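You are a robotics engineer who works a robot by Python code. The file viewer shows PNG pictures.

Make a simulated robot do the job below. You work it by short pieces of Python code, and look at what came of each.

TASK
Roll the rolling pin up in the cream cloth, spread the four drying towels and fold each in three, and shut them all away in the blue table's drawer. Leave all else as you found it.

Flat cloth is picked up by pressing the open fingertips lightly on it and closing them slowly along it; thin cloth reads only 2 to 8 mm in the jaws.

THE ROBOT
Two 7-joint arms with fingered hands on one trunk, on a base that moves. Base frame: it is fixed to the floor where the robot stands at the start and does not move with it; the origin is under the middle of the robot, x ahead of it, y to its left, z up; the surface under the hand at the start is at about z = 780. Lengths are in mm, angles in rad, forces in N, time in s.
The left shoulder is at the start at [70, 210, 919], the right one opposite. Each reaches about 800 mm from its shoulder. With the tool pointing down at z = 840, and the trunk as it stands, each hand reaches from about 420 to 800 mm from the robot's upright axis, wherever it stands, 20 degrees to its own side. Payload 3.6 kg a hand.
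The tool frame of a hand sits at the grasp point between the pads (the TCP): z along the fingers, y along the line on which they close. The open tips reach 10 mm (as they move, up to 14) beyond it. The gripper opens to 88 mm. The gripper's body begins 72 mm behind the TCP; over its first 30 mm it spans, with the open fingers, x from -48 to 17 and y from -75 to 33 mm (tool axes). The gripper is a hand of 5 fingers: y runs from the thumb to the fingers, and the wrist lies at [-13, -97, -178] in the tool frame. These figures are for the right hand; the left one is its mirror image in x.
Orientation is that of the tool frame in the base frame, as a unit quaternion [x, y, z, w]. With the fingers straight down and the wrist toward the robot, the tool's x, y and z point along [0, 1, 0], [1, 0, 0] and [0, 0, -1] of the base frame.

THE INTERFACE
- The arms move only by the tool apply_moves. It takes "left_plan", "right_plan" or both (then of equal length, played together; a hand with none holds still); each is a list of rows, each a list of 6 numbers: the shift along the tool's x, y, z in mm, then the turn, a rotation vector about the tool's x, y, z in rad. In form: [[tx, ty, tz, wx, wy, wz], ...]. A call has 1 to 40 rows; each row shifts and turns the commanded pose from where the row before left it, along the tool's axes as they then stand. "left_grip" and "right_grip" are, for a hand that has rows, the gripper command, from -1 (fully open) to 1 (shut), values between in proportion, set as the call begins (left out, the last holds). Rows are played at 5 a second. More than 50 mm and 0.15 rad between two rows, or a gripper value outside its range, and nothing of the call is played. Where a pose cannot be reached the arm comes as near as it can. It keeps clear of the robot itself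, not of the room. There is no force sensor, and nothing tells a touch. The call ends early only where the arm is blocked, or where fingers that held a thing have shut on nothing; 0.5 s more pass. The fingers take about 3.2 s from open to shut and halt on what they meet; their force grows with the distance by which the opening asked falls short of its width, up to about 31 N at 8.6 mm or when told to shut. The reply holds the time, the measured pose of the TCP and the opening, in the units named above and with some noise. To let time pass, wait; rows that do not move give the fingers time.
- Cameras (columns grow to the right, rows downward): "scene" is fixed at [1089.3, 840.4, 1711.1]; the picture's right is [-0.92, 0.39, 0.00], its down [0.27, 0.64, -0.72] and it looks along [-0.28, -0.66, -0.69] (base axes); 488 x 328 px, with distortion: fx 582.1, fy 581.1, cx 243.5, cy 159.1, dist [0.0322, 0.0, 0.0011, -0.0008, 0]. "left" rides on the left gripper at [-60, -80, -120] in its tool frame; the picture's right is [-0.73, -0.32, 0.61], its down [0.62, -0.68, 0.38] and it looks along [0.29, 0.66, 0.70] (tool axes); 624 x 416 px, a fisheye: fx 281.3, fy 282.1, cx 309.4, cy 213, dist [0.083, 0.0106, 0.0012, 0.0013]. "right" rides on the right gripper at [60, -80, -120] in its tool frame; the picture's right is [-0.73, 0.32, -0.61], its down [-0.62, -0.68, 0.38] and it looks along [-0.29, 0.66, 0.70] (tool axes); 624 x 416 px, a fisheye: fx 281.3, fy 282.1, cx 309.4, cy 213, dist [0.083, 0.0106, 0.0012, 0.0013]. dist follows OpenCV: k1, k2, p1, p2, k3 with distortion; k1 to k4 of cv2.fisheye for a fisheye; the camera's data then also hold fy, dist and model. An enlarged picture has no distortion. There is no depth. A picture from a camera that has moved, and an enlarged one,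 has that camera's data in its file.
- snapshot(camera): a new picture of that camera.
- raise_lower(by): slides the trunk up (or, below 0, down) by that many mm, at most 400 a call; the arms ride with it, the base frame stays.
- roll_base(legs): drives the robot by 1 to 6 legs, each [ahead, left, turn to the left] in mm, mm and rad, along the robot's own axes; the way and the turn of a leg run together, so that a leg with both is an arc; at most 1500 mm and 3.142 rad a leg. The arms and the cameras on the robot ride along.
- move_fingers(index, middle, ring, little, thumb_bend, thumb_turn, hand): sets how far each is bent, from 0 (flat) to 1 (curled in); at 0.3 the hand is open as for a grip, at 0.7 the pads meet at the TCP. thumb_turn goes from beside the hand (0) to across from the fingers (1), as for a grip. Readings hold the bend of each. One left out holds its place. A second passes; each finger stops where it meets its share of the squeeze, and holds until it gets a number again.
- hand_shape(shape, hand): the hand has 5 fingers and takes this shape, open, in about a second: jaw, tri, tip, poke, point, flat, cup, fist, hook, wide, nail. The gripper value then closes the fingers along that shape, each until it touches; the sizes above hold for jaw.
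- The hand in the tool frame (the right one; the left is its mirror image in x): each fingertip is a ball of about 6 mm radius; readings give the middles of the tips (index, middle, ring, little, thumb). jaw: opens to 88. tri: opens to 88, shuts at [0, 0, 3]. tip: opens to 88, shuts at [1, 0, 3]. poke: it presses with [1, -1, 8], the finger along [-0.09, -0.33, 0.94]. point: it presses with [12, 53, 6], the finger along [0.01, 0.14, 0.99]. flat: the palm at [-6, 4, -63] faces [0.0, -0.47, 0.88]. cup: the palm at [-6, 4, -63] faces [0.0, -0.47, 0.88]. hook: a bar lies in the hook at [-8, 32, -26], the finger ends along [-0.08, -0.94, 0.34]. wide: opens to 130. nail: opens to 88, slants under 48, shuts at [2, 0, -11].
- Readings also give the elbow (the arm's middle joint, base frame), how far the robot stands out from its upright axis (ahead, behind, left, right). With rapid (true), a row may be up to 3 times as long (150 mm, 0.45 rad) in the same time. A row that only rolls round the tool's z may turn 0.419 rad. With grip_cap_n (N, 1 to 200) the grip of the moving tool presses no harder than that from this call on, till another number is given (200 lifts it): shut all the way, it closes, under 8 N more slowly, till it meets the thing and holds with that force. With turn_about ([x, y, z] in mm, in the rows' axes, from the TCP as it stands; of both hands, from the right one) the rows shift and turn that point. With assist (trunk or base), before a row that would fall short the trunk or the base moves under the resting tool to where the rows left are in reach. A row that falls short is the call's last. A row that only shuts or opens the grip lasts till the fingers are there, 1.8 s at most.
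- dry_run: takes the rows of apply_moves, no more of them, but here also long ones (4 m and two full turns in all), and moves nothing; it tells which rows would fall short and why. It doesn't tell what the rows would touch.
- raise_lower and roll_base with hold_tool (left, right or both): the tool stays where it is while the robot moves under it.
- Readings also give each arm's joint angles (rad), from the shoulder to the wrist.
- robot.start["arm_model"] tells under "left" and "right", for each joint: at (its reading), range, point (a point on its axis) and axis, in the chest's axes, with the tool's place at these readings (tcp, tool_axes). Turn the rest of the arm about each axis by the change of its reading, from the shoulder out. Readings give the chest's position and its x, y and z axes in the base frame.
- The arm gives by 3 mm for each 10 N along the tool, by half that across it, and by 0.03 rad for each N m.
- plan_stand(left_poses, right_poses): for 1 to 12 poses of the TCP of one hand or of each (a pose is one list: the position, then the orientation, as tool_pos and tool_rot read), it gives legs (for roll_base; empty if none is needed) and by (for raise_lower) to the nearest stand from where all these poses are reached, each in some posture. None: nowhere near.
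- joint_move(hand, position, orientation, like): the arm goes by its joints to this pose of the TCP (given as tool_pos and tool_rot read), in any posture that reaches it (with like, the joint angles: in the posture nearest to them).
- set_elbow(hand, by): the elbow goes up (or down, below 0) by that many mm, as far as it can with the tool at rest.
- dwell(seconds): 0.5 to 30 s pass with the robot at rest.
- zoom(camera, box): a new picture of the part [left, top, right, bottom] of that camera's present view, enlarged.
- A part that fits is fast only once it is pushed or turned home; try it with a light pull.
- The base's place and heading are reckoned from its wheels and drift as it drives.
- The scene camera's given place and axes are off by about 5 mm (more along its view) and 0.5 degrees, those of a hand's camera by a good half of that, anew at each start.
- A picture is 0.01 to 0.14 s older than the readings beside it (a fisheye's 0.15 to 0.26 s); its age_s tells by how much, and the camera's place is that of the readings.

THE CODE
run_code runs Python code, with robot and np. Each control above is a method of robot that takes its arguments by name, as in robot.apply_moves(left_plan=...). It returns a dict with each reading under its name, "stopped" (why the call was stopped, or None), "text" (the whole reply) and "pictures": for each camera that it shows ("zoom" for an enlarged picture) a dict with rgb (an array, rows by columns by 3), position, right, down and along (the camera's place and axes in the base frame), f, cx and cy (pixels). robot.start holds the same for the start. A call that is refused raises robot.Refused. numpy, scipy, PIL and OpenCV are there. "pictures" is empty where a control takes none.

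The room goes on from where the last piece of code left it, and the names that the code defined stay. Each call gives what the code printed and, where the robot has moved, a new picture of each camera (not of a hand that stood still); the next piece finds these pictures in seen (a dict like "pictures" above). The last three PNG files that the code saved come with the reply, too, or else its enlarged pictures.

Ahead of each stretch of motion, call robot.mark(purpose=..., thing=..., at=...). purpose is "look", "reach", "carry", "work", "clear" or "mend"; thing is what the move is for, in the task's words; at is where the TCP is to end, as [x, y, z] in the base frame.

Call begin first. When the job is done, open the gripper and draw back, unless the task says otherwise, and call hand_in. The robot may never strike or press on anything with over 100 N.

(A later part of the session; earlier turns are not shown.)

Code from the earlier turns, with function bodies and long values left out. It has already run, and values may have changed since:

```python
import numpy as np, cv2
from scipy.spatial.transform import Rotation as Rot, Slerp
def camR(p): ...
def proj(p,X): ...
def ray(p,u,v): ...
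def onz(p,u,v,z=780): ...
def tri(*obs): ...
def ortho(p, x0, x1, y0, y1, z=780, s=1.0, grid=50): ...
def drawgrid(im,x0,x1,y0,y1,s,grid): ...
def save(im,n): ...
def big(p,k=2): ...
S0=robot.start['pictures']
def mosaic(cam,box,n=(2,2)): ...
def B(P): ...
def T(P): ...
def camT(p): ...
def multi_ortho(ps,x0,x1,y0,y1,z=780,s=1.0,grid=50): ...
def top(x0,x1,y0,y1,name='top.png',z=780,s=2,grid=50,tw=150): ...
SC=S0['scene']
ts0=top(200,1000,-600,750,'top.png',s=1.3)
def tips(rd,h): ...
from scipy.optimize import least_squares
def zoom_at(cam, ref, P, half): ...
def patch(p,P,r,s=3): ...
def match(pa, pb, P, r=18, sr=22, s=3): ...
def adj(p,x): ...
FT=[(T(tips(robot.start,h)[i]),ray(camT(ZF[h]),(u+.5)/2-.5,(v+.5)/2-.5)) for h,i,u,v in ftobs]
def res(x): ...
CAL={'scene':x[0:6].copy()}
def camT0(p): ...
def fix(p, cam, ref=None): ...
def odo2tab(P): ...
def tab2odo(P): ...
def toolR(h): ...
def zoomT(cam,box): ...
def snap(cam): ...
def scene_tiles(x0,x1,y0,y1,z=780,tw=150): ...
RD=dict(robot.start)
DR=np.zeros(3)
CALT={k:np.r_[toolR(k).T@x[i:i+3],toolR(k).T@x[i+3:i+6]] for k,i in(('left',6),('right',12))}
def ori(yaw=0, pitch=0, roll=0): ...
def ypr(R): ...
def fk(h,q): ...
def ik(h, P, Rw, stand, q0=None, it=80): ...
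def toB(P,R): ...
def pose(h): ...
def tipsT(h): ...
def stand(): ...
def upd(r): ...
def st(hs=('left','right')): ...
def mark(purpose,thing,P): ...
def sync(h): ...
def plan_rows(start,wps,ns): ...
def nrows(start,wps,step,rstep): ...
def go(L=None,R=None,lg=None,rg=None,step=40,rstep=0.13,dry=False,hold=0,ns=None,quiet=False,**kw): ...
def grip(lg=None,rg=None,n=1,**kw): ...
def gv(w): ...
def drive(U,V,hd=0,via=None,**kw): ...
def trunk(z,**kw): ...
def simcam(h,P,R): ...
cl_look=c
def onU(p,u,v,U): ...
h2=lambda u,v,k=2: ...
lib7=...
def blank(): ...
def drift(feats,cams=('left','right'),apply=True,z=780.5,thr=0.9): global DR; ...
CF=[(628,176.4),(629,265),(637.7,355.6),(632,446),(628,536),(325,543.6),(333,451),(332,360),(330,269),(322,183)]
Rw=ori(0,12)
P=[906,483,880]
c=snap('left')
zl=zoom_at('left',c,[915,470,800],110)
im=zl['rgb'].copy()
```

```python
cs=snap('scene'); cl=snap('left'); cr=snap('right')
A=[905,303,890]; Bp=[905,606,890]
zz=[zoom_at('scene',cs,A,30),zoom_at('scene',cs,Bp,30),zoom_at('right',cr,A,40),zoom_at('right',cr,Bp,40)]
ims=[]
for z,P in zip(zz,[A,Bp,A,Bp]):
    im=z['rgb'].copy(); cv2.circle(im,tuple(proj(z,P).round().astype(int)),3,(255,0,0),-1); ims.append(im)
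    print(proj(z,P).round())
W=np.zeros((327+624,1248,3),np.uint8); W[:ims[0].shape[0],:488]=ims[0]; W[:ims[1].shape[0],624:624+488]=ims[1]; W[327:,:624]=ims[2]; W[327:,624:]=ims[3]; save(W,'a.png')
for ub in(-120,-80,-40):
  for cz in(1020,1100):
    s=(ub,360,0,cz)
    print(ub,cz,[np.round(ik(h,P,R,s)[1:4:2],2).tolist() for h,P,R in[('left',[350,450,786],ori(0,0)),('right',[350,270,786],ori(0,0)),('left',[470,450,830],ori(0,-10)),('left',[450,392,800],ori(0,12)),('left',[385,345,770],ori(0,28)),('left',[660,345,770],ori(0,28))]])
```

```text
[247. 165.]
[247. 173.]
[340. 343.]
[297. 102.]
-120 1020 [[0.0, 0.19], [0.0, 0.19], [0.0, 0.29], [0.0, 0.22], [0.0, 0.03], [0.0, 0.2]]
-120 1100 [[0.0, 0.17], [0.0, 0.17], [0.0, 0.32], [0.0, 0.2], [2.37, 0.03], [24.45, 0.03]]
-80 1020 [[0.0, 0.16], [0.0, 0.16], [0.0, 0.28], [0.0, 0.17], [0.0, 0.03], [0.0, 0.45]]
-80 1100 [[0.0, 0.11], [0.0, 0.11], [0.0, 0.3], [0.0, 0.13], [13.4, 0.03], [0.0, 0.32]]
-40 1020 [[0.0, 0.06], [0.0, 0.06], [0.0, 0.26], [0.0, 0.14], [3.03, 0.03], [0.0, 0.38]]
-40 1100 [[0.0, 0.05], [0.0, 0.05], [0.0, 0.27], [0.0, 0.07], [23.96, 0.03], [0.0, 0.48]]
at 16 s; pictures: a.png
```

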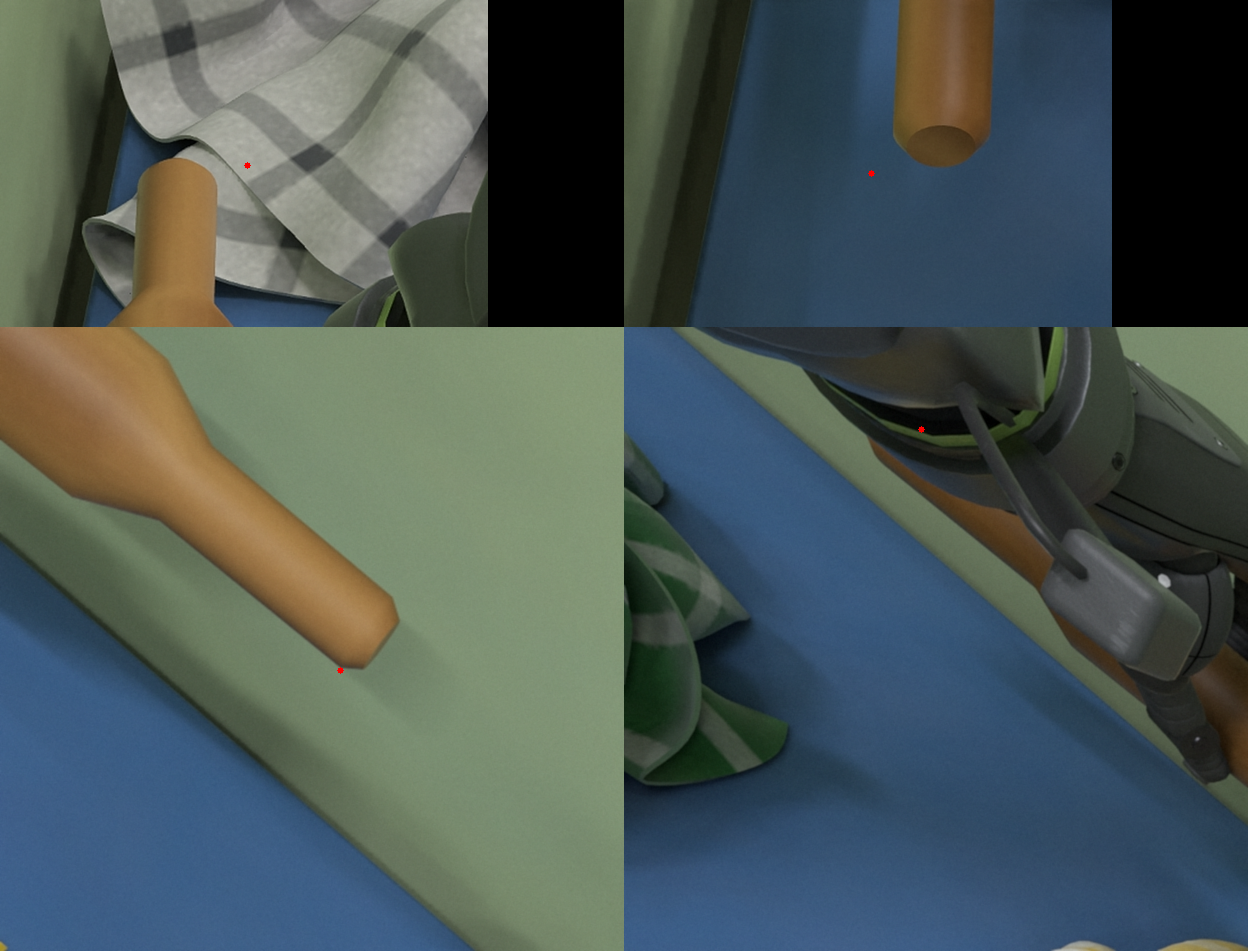

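```python
E1,e=tri((zz[0],178,180),(zz[2],381,318),(cl,557,42)); print(E1,e)
E2,e=tri((zz[1],317,146),(cl,192,374)); print(E2,e)
p,R=pose('left'); e1=R.T@(E1-p); e2=R.T@(E2-p); print(e1,e2,np.linalg.norm(E2-E1))
d=(E2-E1)/np.linalg.norm(E2-E1); print('yaw',np.degrees(np.arctan2(-d[0],d[1])),'tilt',np.degrees(np.arcsin(d[2])))
blank()
```

```text
[922.9 302.4 886.8] [1.8, 0.6, 1.7]
[890.  602.8 894.5] [0.3, 0.4]
[-183.55    16.819    6.383] [116.905 -13.58   -7.186] 302.29432677442026
yaw 6.250160081692517 tilt 1.459588170420135
at 16 s; pictures: a.png
```

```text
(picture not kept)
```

```python
ax=(e2-e1)/np.linalg.norm(e2-e1); cen=(e1+e2)/2
Rp=ori(0,6); d=Rp@ax; rv=np.cross(d,[0,1,0]); Rp=Rot.from_rotvec(rv/np.linalg.norm(rv)*np.arcsin(np.linalg.norm(rv))).as_matrix()@Rp
print(ypr(Rp))
Pp=np.array([449,361,799.5])-Rp@cen; print(Pp)
mark('carry','rolling pin',Pp)
drive(-100,360,0)
go(L=[(Pp+[0,0,35],Rp)],R=[([375,205,900],ori(0,0))],rg=gv(50),step=40)
drift([(628,176.4),(629,265),(637.7,355.6),(325,543.6),(333,451),(332,360),(330,269),(322,183)])
st(); blank()
```

```text
[-5.8  6.1 -2. ]
[450.928 394.265 797.792]
left [661.4 469.  890.5] [-1.3 11.8  0.2] gap 24.4 q [ 1.83  0.26 -2.06  0.95  1.37 -0.74  0.92]
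right [ 408.9  154.6 1074.3] [-0.6 -0.1  0.1] gap 87.6 q [ 2.66  0.79 -2.21  1.84  1.8  -1.2   0.9 ]
stand [ -94.7  365.2   -0.4 1020. ] t 19.1
left [451.1 394.1 832.4] [-5.8  6.2 -2.1] err [ 0.1 -0.2 -0.4] gap 24.2
right [374.1 204.7 899.8] [-0.1 -0.1 -0.1] err [-0.9 -0.3 -0.2] gap 49.2
(628, 176.4) left [6.3 0.3] 0.992
(628, 176.4) right [ 9.3 -2.3] 0.992
(629, 265) left [6.  0.3] 0.98
(629, 265) right [ 8.3 -1.3] 0.984
(637.7, 355.6) left [6.3 0.3] 0.975
(637.7, 355.6) right [ 8.  -0.3] 0.982
(332, 360) right [4.3 1.7] 0.994
(330, 269) right [-17.7   5.3] 0.426
(322, 183) right [ 4.  -0.3] 0.798
shift [-7.   0.2] turn 0.07 rms [1.6 1.1]
left [444.  394.1 832.4] [-5.7  6.2 -2.1] gap 24.2 q [ 1.99  0.43 -2.12  1.93  0.95 -0.99  1.7 ]
right [367.2 204.6 899.8] [-0.  -0.1 -0.1] gap 49.2 q [ 2.29  0.83 -2.17  2.25  1.25 -1.12  1.47]
stand [-101.8  364.7   -0.4 1019.8] t 21.6
at 22 s; pictures: scene, right, left, a.png
```

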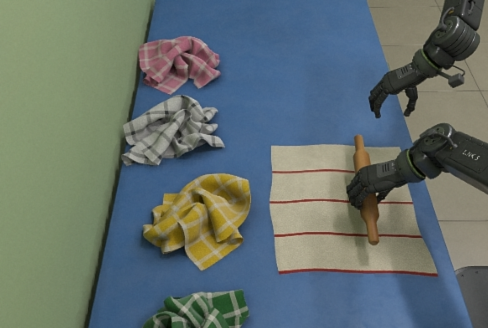

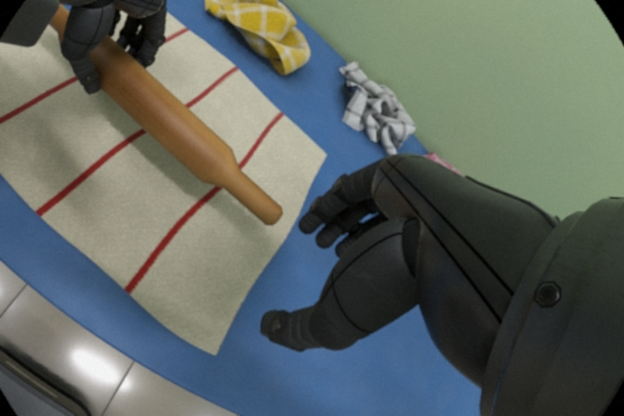

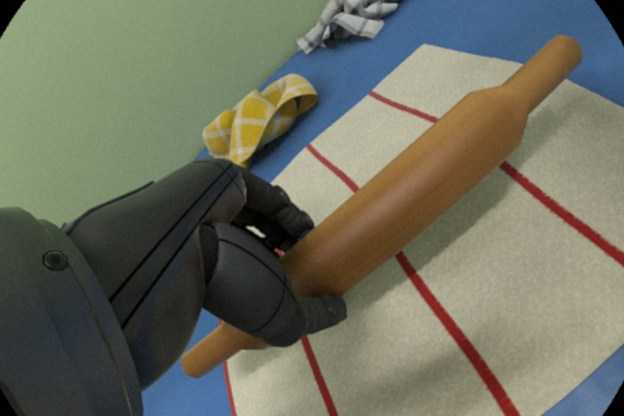

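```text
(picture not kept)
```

```python
CFm=[(628,176.4),(629,265),(637.7,355.6),(632,446),(628,536),(325,543.6),(333,451),(332,360),(330,269),(322,183)]
sT=fix(SC,'scene')
# scene reference patches from the first (unoccluded) tiles
ref0=[adj(t,CAL['scene']) for t in ts0]
def refpatch(P):
    best=max(ref0,key=lambda t:min(*proj(t,P),*(np.array(t['rgb'].shape[1::-1])-proj(t,P)))); return best
DRnow=DR.copy(); RDnow=dict(RD)
RD=dict(robot.start); DR=np.zeros(3); v0l=fix(S0['left'],'left'); v0r=fix(S0['right'],'right'); RD=RDnow; DR=DRnow
cl2=snap('left'); cr2=snap('right')
views=[(0,'left',v0l,0),(0,'right',v0r,0),(0,'left',cl_look,0),(1,'right',cr,0),(2,'left',cl2,1),(2,'right',cr2,1)]
Rct={h:camR(S0[h])@Rot.from_quat(robot.start[h+'_tool_rot']).as_matrix() for h in('left','right')}
OBS=[]
for i,f in enumerate(CFm):
    P=np.array([f[0],f[1],780.5]); zs=zoom_at('scene',sT,P,40)
    for sid,h,v,live in views:
        uv=proj(v,P)
        if 25<uv[0]<600 and 20<uv[1]<396 and np.hypot(uv[0]-310,uv[1]-213)<325:
            q,s=match(zs,zoom_at(h,v,P,50) if live else v,P,sr=14)
            if s>0.95:
                d=q-v['position']; OBS.append((sid,h,i,v['position'],d/np.linalg.norm(d),camR(v).T@Rct[h])); print(sid,h,f,(q-P)[:2].round(1),round(s,3))
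def res2(x):
    xs=x[:6]; xc={'left':x[6:12],'right':x[12:18]}; z=x[18]; dr={0:np.zeros(3),1:x[19:22],2:x[22:25]}; F=x[25:].reshape(-1,2); r=[]
    t=CAL['scene']+xs; r+=list(t[:3]/6)+list(t[3:]/0.009)
    for h in xc: t=CALT[h]+xc[h]; r+=list(t[:3]/2)+list(t[3:]/0.004)
    r.append((z-781)/5); r+=list(x[19:25]/[20,20,.03,20,20,.03])
    for f,g in zip(F,CFm):
        d=np.array([g[0],g[1],780.5])-sT['position']; d=Rot.from_rotvec(xs[3:]).apply(d/np.linalg.norm(d)); r+=list(np.cross(np.r_[f,z]-sT['position']-xs[:3],d)/0.4)
    for sid,h,i,o,d,Rt in OBS:
        Rz=Rot.from_euler('z',dr[sid][2]); o2=Rz.apply(o+Rt@xc[h][:3])+[dr[sid][0],dr[sid][1],0]; d2=Rz.apply(Rot.from_rotvec(Rt@xc[h][3:]).apply(d))
        r+=list(np.cross(np.r_[F[i],z]-o2,d2)/0.6)
    for X,d in FT:
        d=Rot.from_rotvec(xs[3:]).apply(Rot.from_rotvec(CAL['scene'][3:]).apply(d)); r+=list(np.cross(X-sT['position']-xs[:3],d)/0.9)
    return np.array(r)
x0=np.r_[np.zeros(18),780.5,np.zeros(6),np.array(CFm).ravel()]
sol=least_squares(res2,x0,x_scale='jac'); x=sol.x; cov=np.linalg.inv(sol.jac.T@sol.jac)
print(x[:18].reshape(3,6),x[18:25],sol.cost,len(sol.fun)); print(np.sqrt(np.diag(cov))[:25]); print(x[25:].reshape(-1,2).round(1)); blank()
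```

```text
0 left (628, 176.4) [1.7 0. ] 0.982
0 right (628, 176.4) [0.3 0. ] 0.981
1 right (628, 176.4) [-0.7 -0.3] 0.985
2 left (628, 176.4) [-0.3  0.7] 0.992
2 right (628, 176.4) [ 2.3 -2.3] 0.992
0 left (629, 265) [ 1.  -0.3] 0.977
0 right (629, 265) [0.  0.3] 0.969
1 right (629, 265) [-0.7  0. ] 0.981
2 left (629, 265) [-1.   0.3] 0.98
2 right (629, 265) [ 1.3 -1.3] 0.984
0 left (637.7, 355.6) [1.3 0. ] 0.975
0 right (637.7, 355.6) [-0.3  0. ] 0.957
1 right (637.7, 355.6) [-0.3  0.3] 0.981
2 left (637.7, 355.6) [-0.7  0.7] 0.974
2 right (637.7, 355.6) [1. 0.] 0.982
0 left (632, 446) [1. 0.] 0.962
2 right (632, 446) [0.3 0.7] 0.975
0 left (332, 360) [ 0.  -0.3] 0.98
2 right (332, 360) [-2.7  1.7] 0.994
[[ 1.601  0.215 -1.982 -0.001  0.002 -0.   ]
 [-0.015 -0.152 -0.865  0.     0.003 -0.   ]
 [ 0.579  2.139  2.4   -0.001  0.005 -0.002]] [781.743  -1.314  -2.098   0.001   1.995  -2.208   0.003] 11.752947567727645 127
[3.384 2.147 3.588 0.002 0.003 0.002 1.303 1.254 1.139 0.003 0.003 0.003 1.413 1.102 1.248 0.003 0.002 0.003 1.275 1.849 3.833 0.006 1.337 2.289 0.004]
[[627.8 177.8]
 [628.5 265.9]
 [637.3 356.4]
 [631.8 446.8]
 [627.8 536.7]
 [325.3 544.1]
 [333.2 451.6]
 [331.9 360.6]
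 [330.1 269.7]
 [322.  183.7]]
at 22 s; pictures: a.png
```

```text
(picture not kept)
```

```python
CAL['scene']=CAL['scene']+x[:6]; CALT['left']=CALT['left']+x[6:12]; CALT['right']=CALT['right']+x[12:18]
DR=np.r_[Rot.from_euler('z',x[24]).apply([DR[0],DR[1],0])[:2]+x[22:24],DR[2]+x[24]]; sync('left'); sync('right')
Pp=np.array([449,361,799.7])-Rp@cen
go(L=[(Pp+[0,0,8],Rp),(Pp,Rp)],step=[14,4])
mark('clear','rolling pin',Pp+[0,0,55])
grip(lg=gv(58),n=4)
go(L=[(Pp+[0,0,52],Rp)],step=20)
ts=top(280,680,130,590,'top.png',z=781,s=2,grid=25,tw=110)
```

```text
left [451.  394.  797.7] [-5.5  6.1 -2. ] err [ 0.  -0.2 -0.3] gap 24.2
gaps 56.6 49.2
left [450.9 394.2 849.8] [-5.5  6.1 -2.1] err [-0.  -0.  -0.2] gap 56.6
at 26 s; pictures: scene, left, top.png
```

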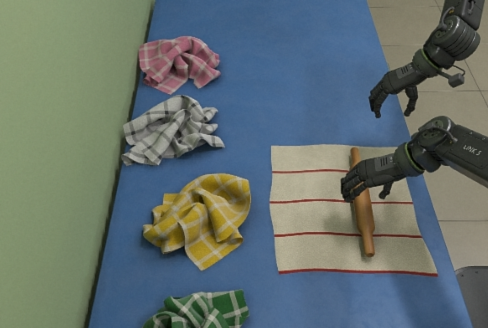

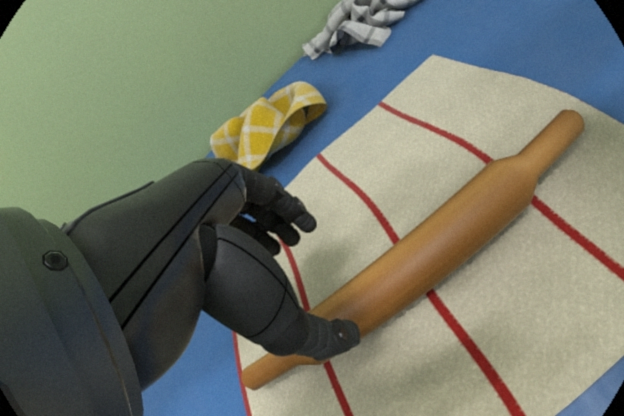

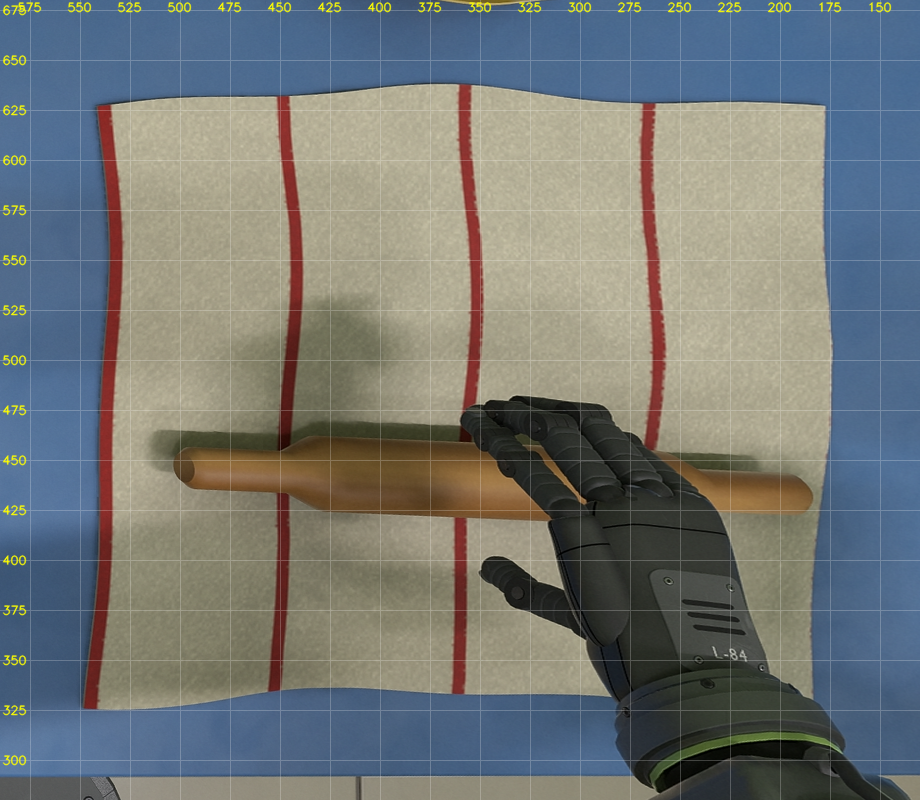

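```python
Rd=ori(0,0)
PL=np.array([368,458,789.]); PR=np.array([365,262,789.])
mark('reach','cream cloth',PL)
go(L=[([385,450,850],Rd),(PL+[0,0,12],Rd),(PL,Rd)],R=[([366,250,850],Rd),(PR+[0,0,12],Rd),(PR,Rd)],lg=gv(44),rg=gv(44),step=[30,20,6])
for h in('left','right'): print(tipsT(h).round(1).tolist(),RD[h+'_fingertips'])
cl=snap('left'); cr=snap('right')
save(np.hstack([zoom_at('left',cl,PL,90)['rgb'],zoom_at('right',cr,PR,90)['rgb']]),'a.png')
```

```text
left [368.4 458.5 789.6] [-0.1 -0.1  0.1] err [0.4 0.5 0.6] gap 43.7
right [364.6 262.7 790.4] [ 0.1 -0.1 -0.1] err [-0.4  0.7  1.4] gap 43.9
[[396.3, 453.0, 786.8], [396.8, 467.6, 786.4], [396.1, 480.7, 789.2], [398.5, 494.4, 800.7], [340.3, 458.7, 788.1]] [[-5.4, 27.9, 2.7], [9.2, 28.4, 3.2], [22.3, 27.7, 0.4], [36.0, 30.0, -11.1], [0.2, -28.1, 1.5]]
[[392.3, 267.7, 787.2], [392.4, 254.0, 786.7], [394.2, 239.6, 790.1], [394.2, 227.4, 800.5], [335.2, 262.4, 788.7]] [[5.0, 27.7, 3.2], [-8.7, 27.8, 3.7], [-23.2, 29.6, 0.3], [-35.4, 29.6, -10.1], [-0.3, -29.4, 1.7]]
at 28 s; pictures: scene, right, left, a.png
```

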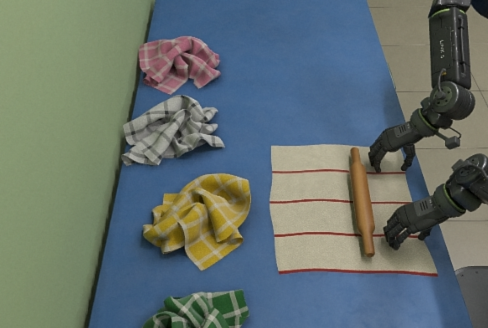

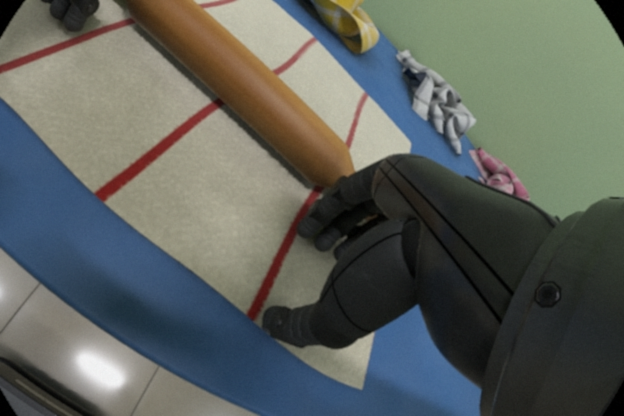

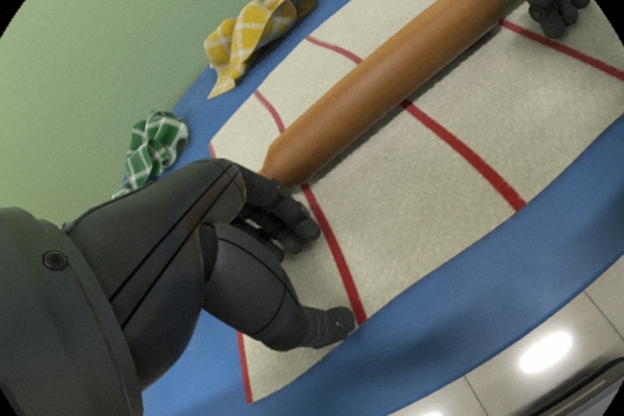

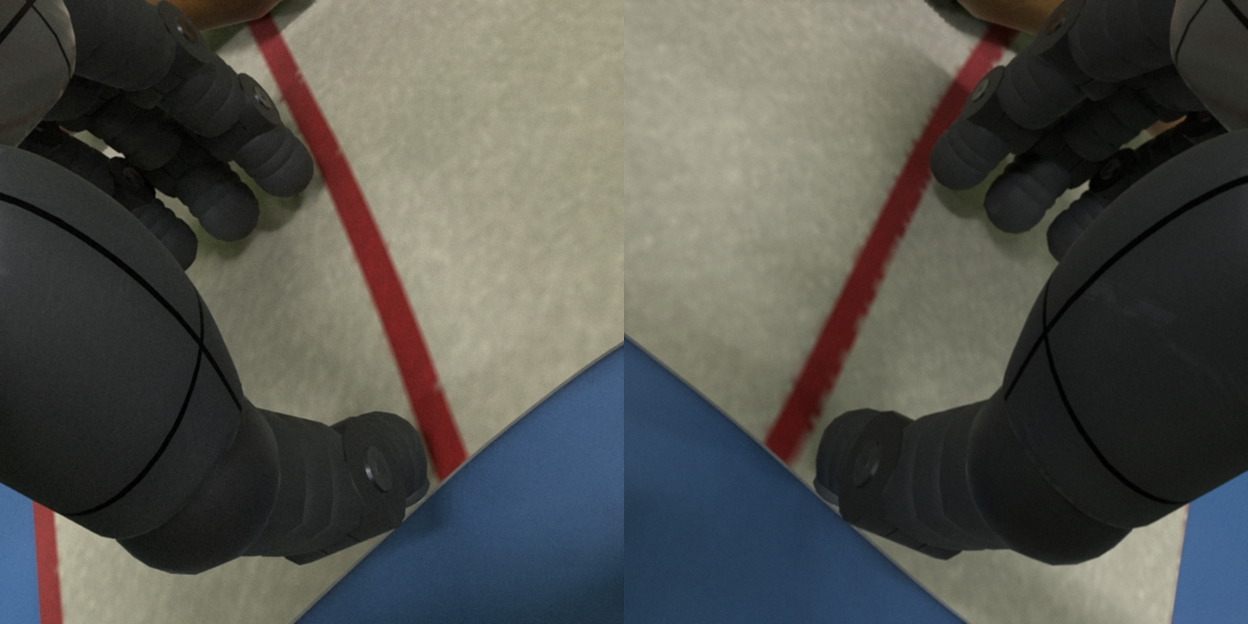

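```python
R1=ori(0,1.5)
mark('work','cream cloth',PL+[22,0,20])
go(L=[(PL+[0,0,-1.2],R1)],R=[(PR+[0,0,-1.0],R1)],ns=[1])
go(L=[(PL+[21,0,-1.2],R1)],R=[(PR+[21,0,-1.0],R1)],ns=[7],lg=1,rg=1,hold=3)
for h in('left','right'): print(RD[h+'_fingertips'])
go(L=[(PL+[24,0,22],R1)],R=[(PR+[24,0,22],R1)],ns=[3])
cl=snap('left'); cr=snap('right')
save(np.hstack([zoom_at('left',cl,pose('left')[0],100)['rgb'],zoom_at('right',cr,pose('right')[0],100)['rgb']]),'a.png')
```

```text
left [368.2 458.3 790.1] [-0.1  1.3  0.1] err [0.2 0.3 2.3] gap 43.9
right [364.5 262.7 790.7] [ 0.1  1.3 -0.1] err [-0.5  0.7  2.7] gap 44.4
left [388.9 457.2 790.4] [-0.1  1.5 -0. ] err [-0.1 -0.8  2.6] gap 0.0
right [385.  263.  790.7] [ 0.1  1.3 -0.1] err [-1.   1.   2.7] gap 0.0
[[-4.8, 1.8, 3.3], [8.7, 0.3, 3.4], [22.7, -2.0, 0.3], [35.9, -0.5, -10.0], [0.3, -9.1, 3.4]]
[[5.3, -0.5, 2.0], [-10.5, -2.1, 2.9], [-22.6, -1.4, 1.4], [-36.0, 0.1, -9.9], [-2.9, -1.8, 3.7]]
left [392.1 458.6 810.9] [-0.1  1.4  0. ] err [ 0.1  0.6 -0.1] gap 0.0
right [389.  262.7 811.7] [ 0.2  1.4 -0.2] err [-0.   0.7  0.7] gap 0.0
at 34 s; pictures: scene, right, left, a.png
```

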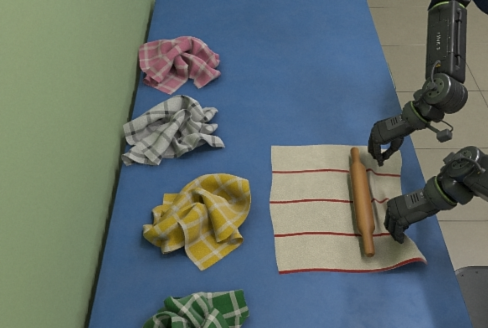

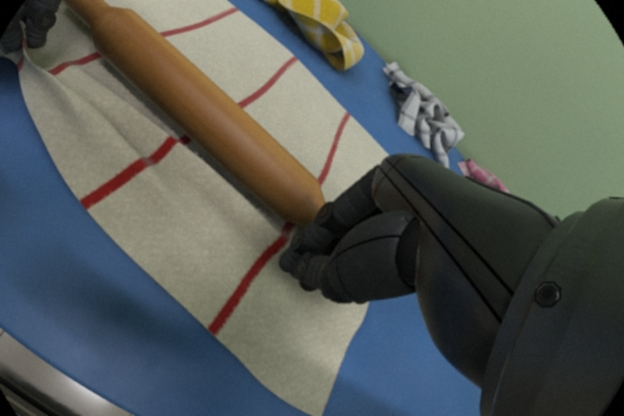

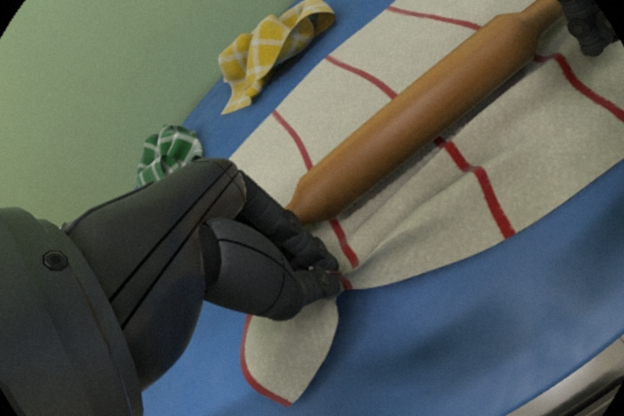

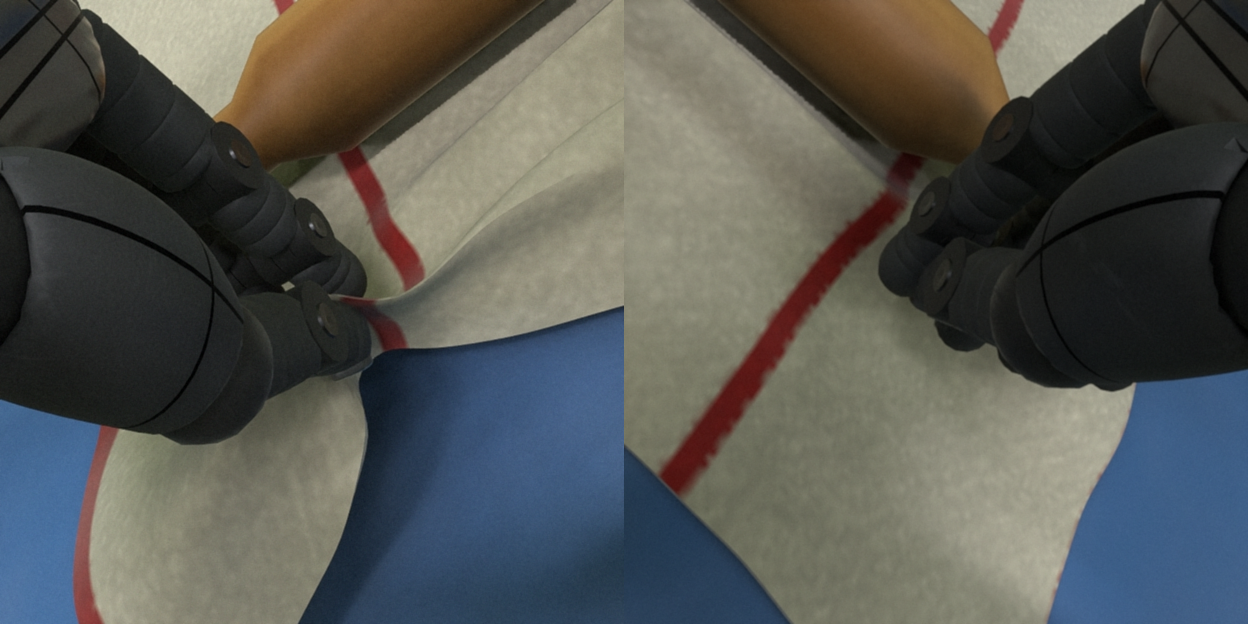

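```python
print(RD['left_fingertips'],RD['right_fingertips'])
im=ortho(cr,290,470,150,400,781,3,25); 
ts=scene_tiles(290,480,150,580,781,110); im2=multi_ortho(ts,290,470,150,580,781,3,25)
save(np.hstack([im2,im])[:,:],'a.png')
```

```text
[[-5.2, 2.3, 3.0], [9.1, -2.3, 2.9], [22.7, -2.0, 0.3], [35.9, -0.5, -10.0], [-0.9, -8.5, 2.8]] [[4.3, 1.8, 3.9], [-8.8, 0.1, 2.8], [-23.1, 2.2, 0.4], [-35.9, 4.2, -9.9], [-1.2, 2.5, 1.1]]
at 34 s; pictures: none, as the robot has not moved
```

View /workdir/runs/start0/a.png

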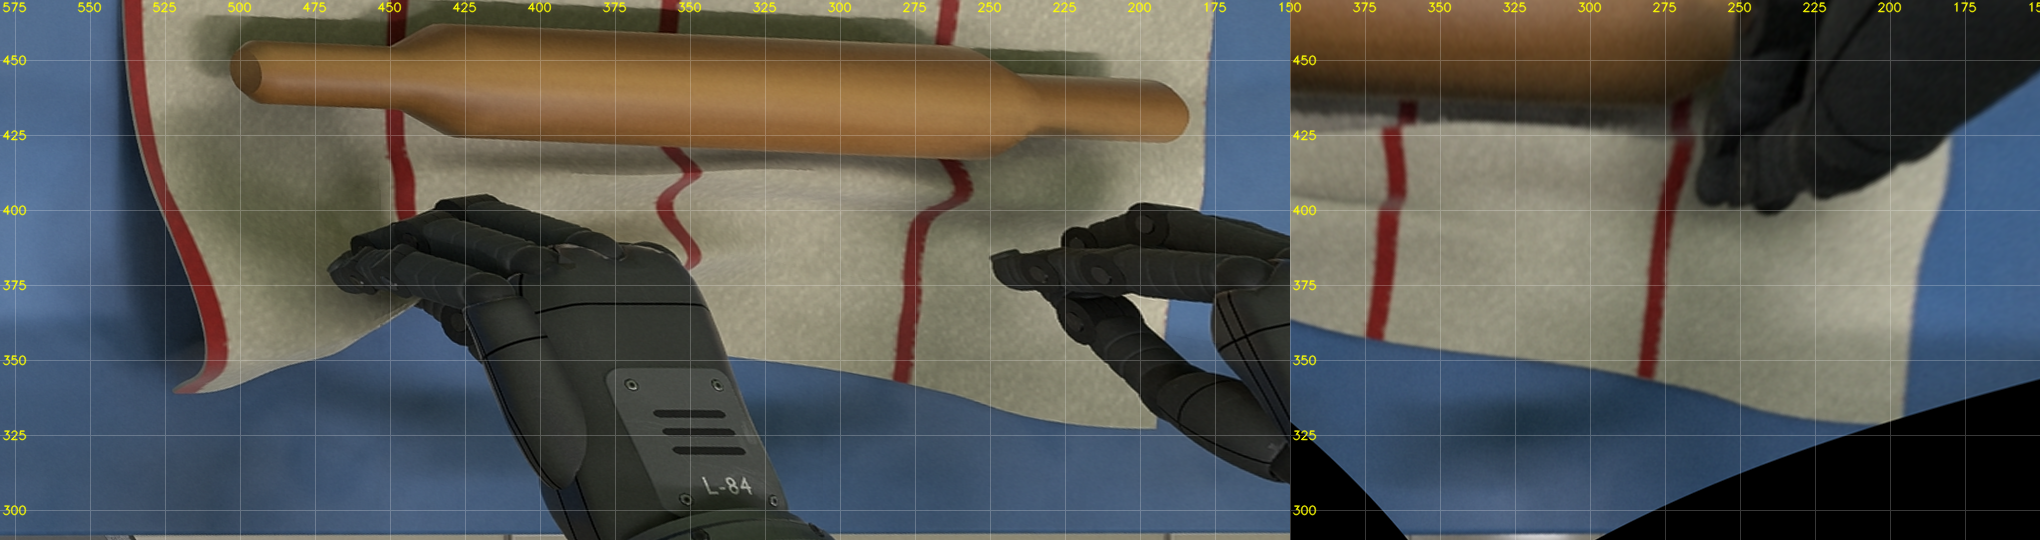

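```python
R2=ori(0,3.5); PR=np.array([376,264,787.8])
mark('mend','cream cloth',PR)
go(R=[(PR+[0,0,16],R2)],rg=gv(42),ns=[6],hold=2)
go(R=[(PR,R2)],ns=[3]); print(tipsT('right').round(1).tolist())
grip(rg=1,n=10); print(RD['right_fingertips'])
go(R=[(PR+[8,0,23],R1)],ns=[3]); print(RD['right_fingertips'])
cr=snap('right'); save(zoom_at('right',cr,pose('right')[0],100)['rgb'],'b.png')
```

```text
right [376.4 263.9 804.6] [ 0.1  3.3 -0.2] err [ 0.4 -0.1  0.8] gap 42.1
right [376.  264.2 791.4] [ 0.1  3.3 -0.1] err [-0.   0.2  3.6] gap 42.1
[[403.7, 269.3, 790.3], [403.0, 255.1, 789.0], [403.9, 240.7, 793.9], [404.3, 228.2, 802.9], [349.6, 264.1, 788.7]]
gaps 0.0 0.0
[[5.0, 1.2, 3.2], [-10.3, -1.0, 4.1], [-24.4, -2.0, 0.6], [-35.9, -0.1, -10.0], [-0.7, -5.1, 2.7]]
right [383.7 264.2 811.8] [ 0.1  1.4 -0.1] err [-0.3  0.2  1. ] gap 0.0
[[5.0, 1.2, 3.2], [-10.3, -1.0, 4.1], [-24.4, -2.0, 0.6], [-35.9, -0.1, -10.0], [0.3, -4.2, 1.5]]
at 42 s; pictures: scene, right, b.png
```

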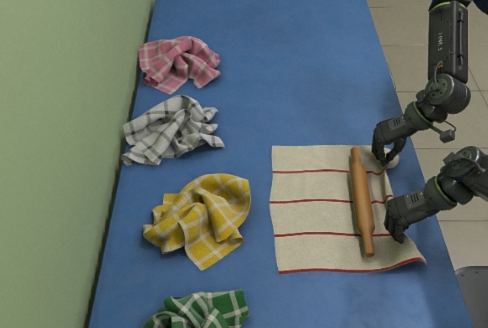

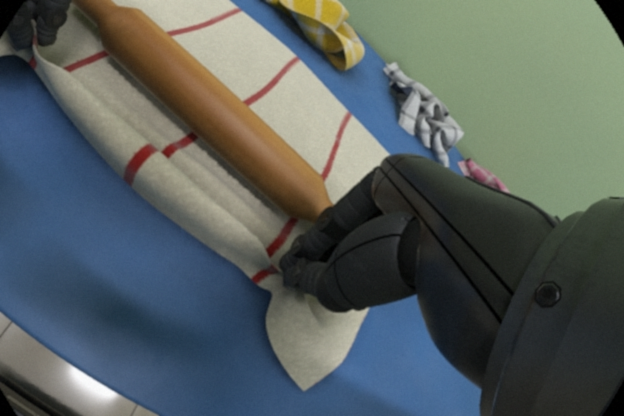

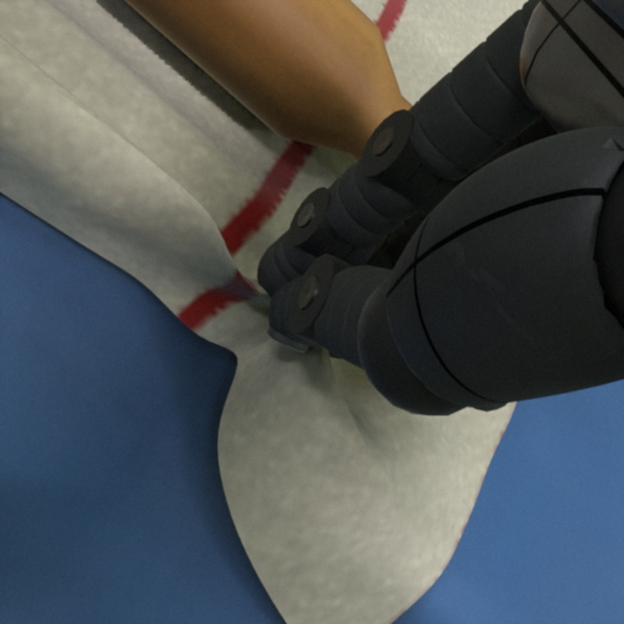

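```python
cL,cR=448.6,440.2
arc=[(-42,834,-2),(-22,848,-8),(0,848,-15),(16,840,-22),(27,832,-28)]
mark('work','cream cloth',[cL+27,458,832])
go(L=[([cL+a,458,z],ori(0,p)) for a,z,p in arc],R=[([cR+a,263,z],ori(0,p)) for a,z,p in arc],step=12,rstep=0.07)
cl=snap('left'); cr=snap('right'); cs=snap('scene')
save(big(zoom_at('scene',cs,[450,360,800],90),2),'b.png')
```

```text
left [476.3 458.7 831.4] [ -0.  -27.9   0.1] err [ 0.7  0.7 -0.6] gap 0.0
right [467.5 264.1 832.5] [ -0.  -27.6  -0. ] err [0.3 1.1 0.5] gap 0.0
at 46 s; pictures: scene, right, left, b.png
```

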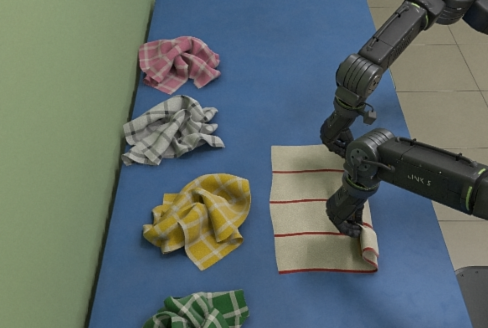

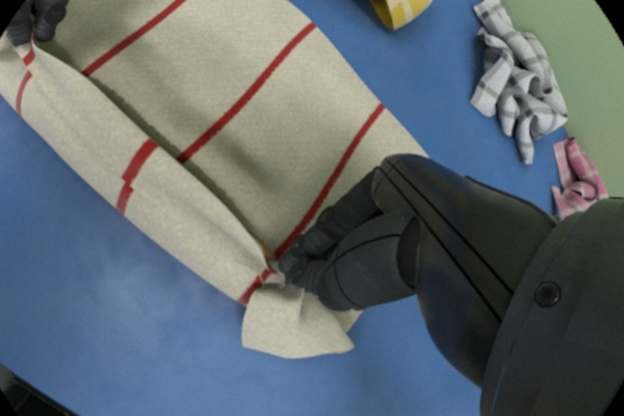

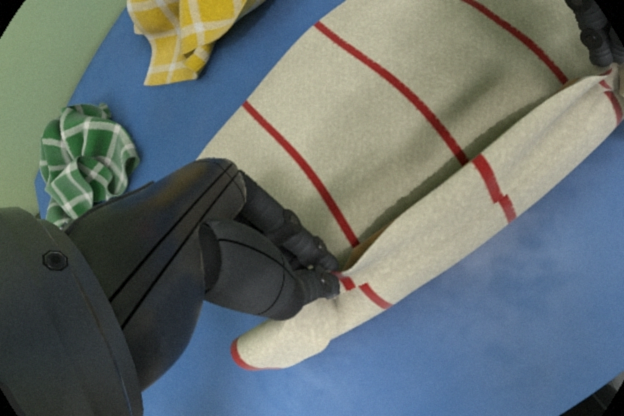

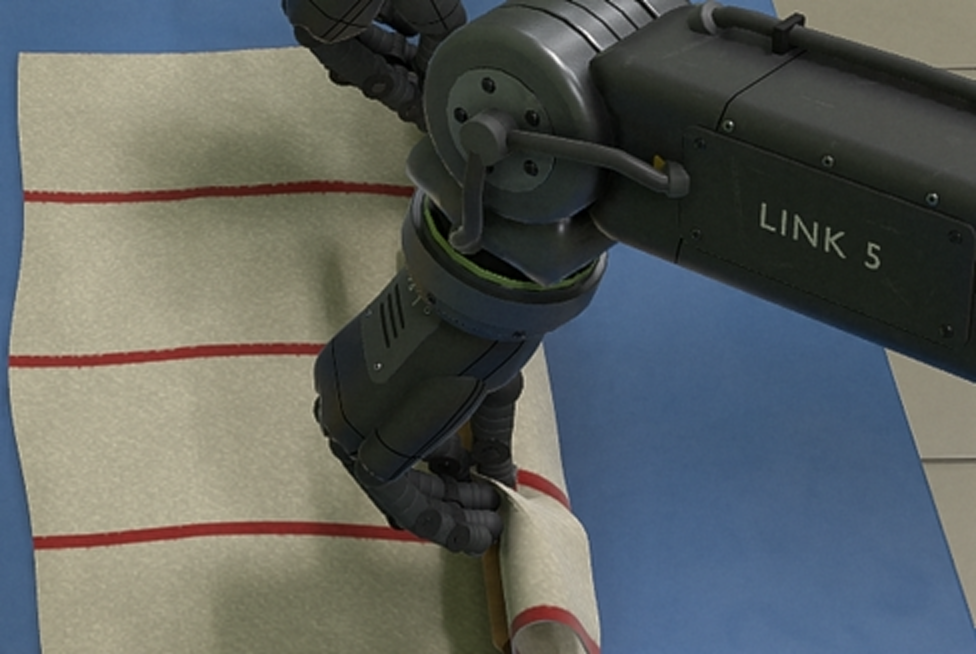

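```python
a=zoom_at('scene',cs,[445,520,800],36); b=zoom_at('left',cl,[450,380,815],130); c=zoom_at('right',cr,[450,235,815],110)
W=np.zeros((624,624*2+488,3),np.uint8); W[:a['rgb'].shape[0],:488]=a['rgb']; W[:,488:1112]=b['rgb']; W[:,1112:]=c['rgb']; save(W,'c.png')
print(proj(a,[[449,512,800],[459,512,800],[469,512,800]]).round())
```

```text
[[231. 143.]
 [196. 143.]
 [161. 144.]]
at 49 s; pictures: c.png
```

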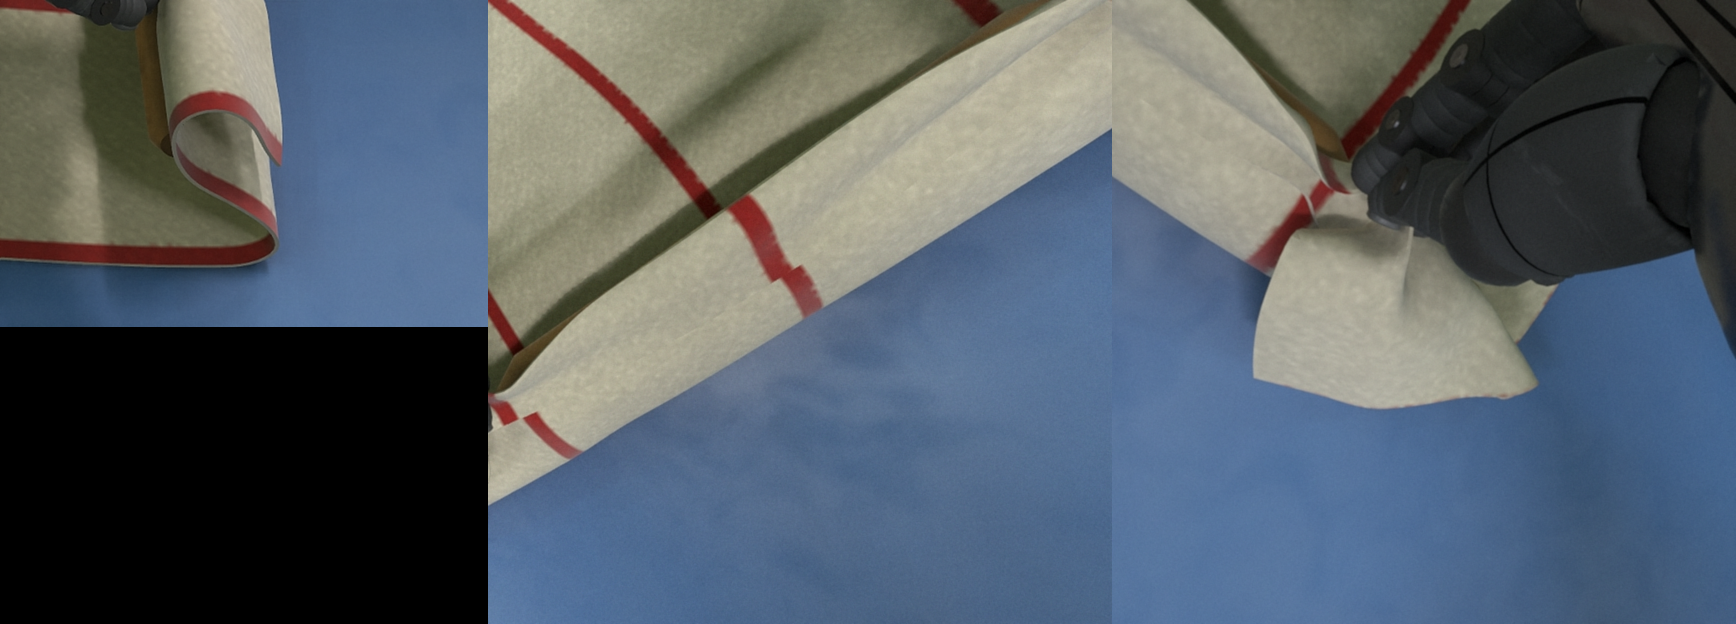

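```python
Rq=ori(0,-28)
mark('work','cream cloth',[512,458,815])
go(L=[([497,458,828],Rq),([512,458,815],Rq)],R=[([490,263,828],Rq),([506,263,815],Rq)],step=10)
grip(lg=gv(22),rg=gv(22),n=4)
mark('clear','cream cloth',[560,458,860])
go(L=[([535,458,815],Rq),([555,458,825],Rq),([560,458,865],ori(0,-20))],R=[([530,263,815],Rq),([550,263,825],Rq),([555,263,865],ori(0,-20))],step=15)
cl=snap('left'); cr=snap('right'); cs=snap('scene')
a=zoom_at('scene',cs,[490,500,800],45); b=zoom_at('left',cl,[490,380,805],140); c=zoom_at('right',cr,[490,290,805],140)
W=np.zeros((624,624*2+488,3),np.uint8); W[:a['rgb'].shape[0],:488]=a['rgb']; W[:,488:1112]=b['rgb']; W[:,1112:]=c['rgb']; save(W,'d.png')
```

```text
left [512.3 458.7 814.6] [ -0.  -27.9   0.1] err [ 0.3  0.7 -0.4] gap 0.0
right [506.3 264.  815.8] [ -0.1 -27.9   0. ] err [0.3 1.  0.8] gap 0.0
gaps 22.3 23.0
left [560.8 458.  864.3] [ -0.2 -20.2  -0. ] err [ 0.8  0.  -0.7] gap 22.3
right [554.9 263.6 865.8] [  0.1 -20.1  -0. ] err [-0.1  0.6  0.8] gap 22.8
at 55 s; pictures: scene, right, left, d.png
```

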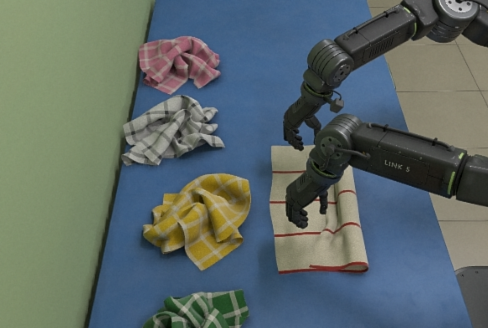

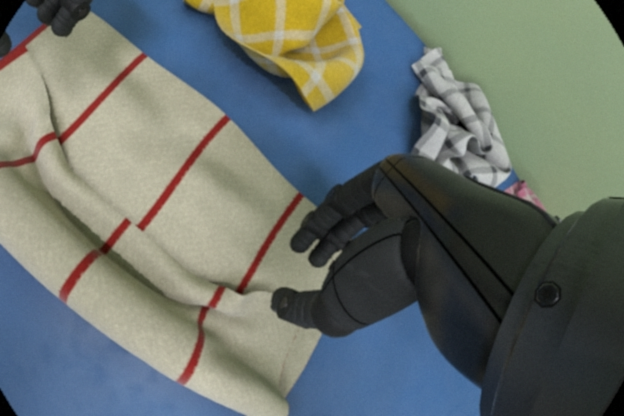

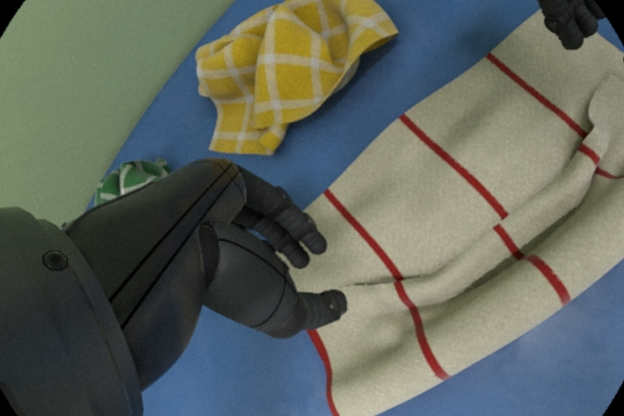

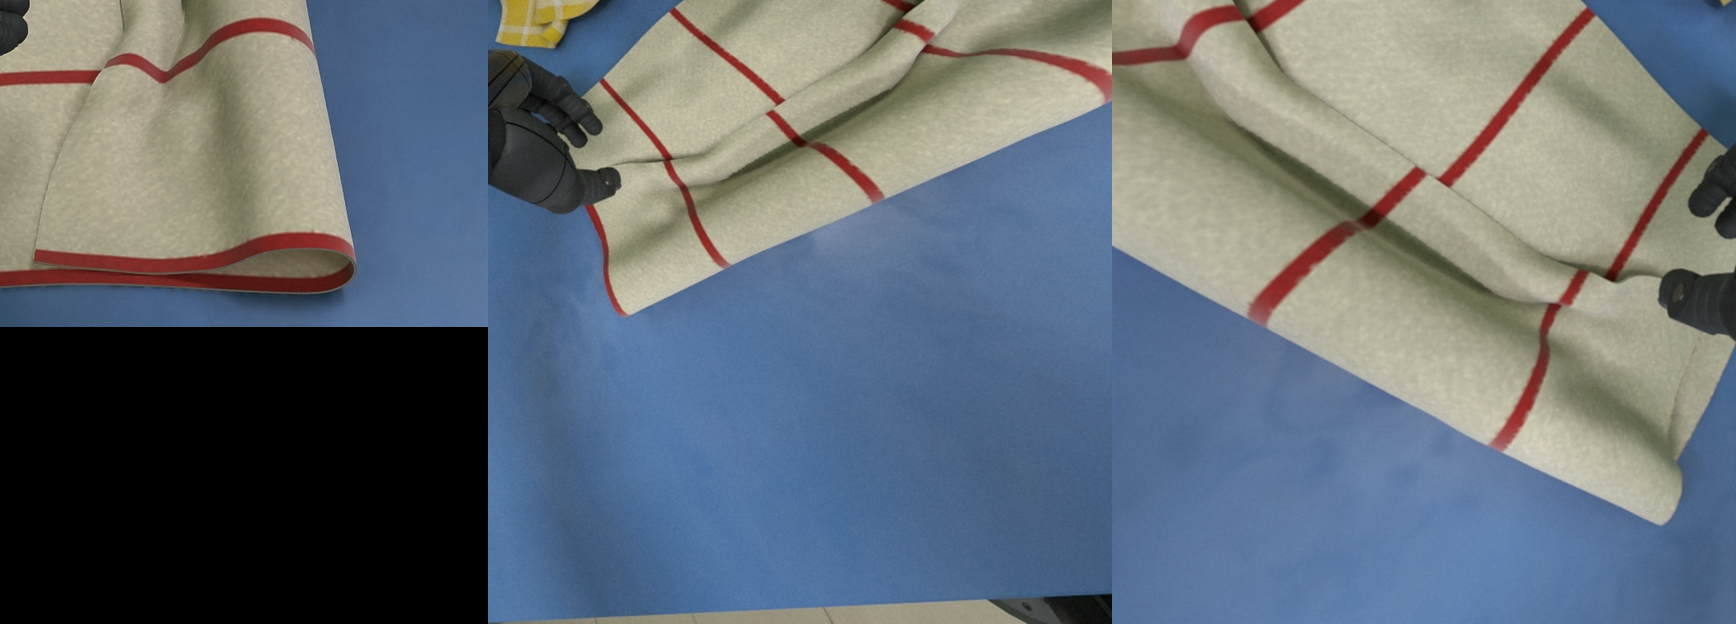

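```python
a=ortho(cl,400,680,150,570,783,2,25); b=ortho(cr,400,680,150,570,783,2,25)
ts=scene_tiles(400,680,150,570,783,110); c=multi_ortho(ts,400,680,150,570,783,2,25)
save(np.vstack([np.hstack([a,b]),np.hstack([c,c*0])]),'e.png')
```

```text
at 55 s; pictures: e.png
```

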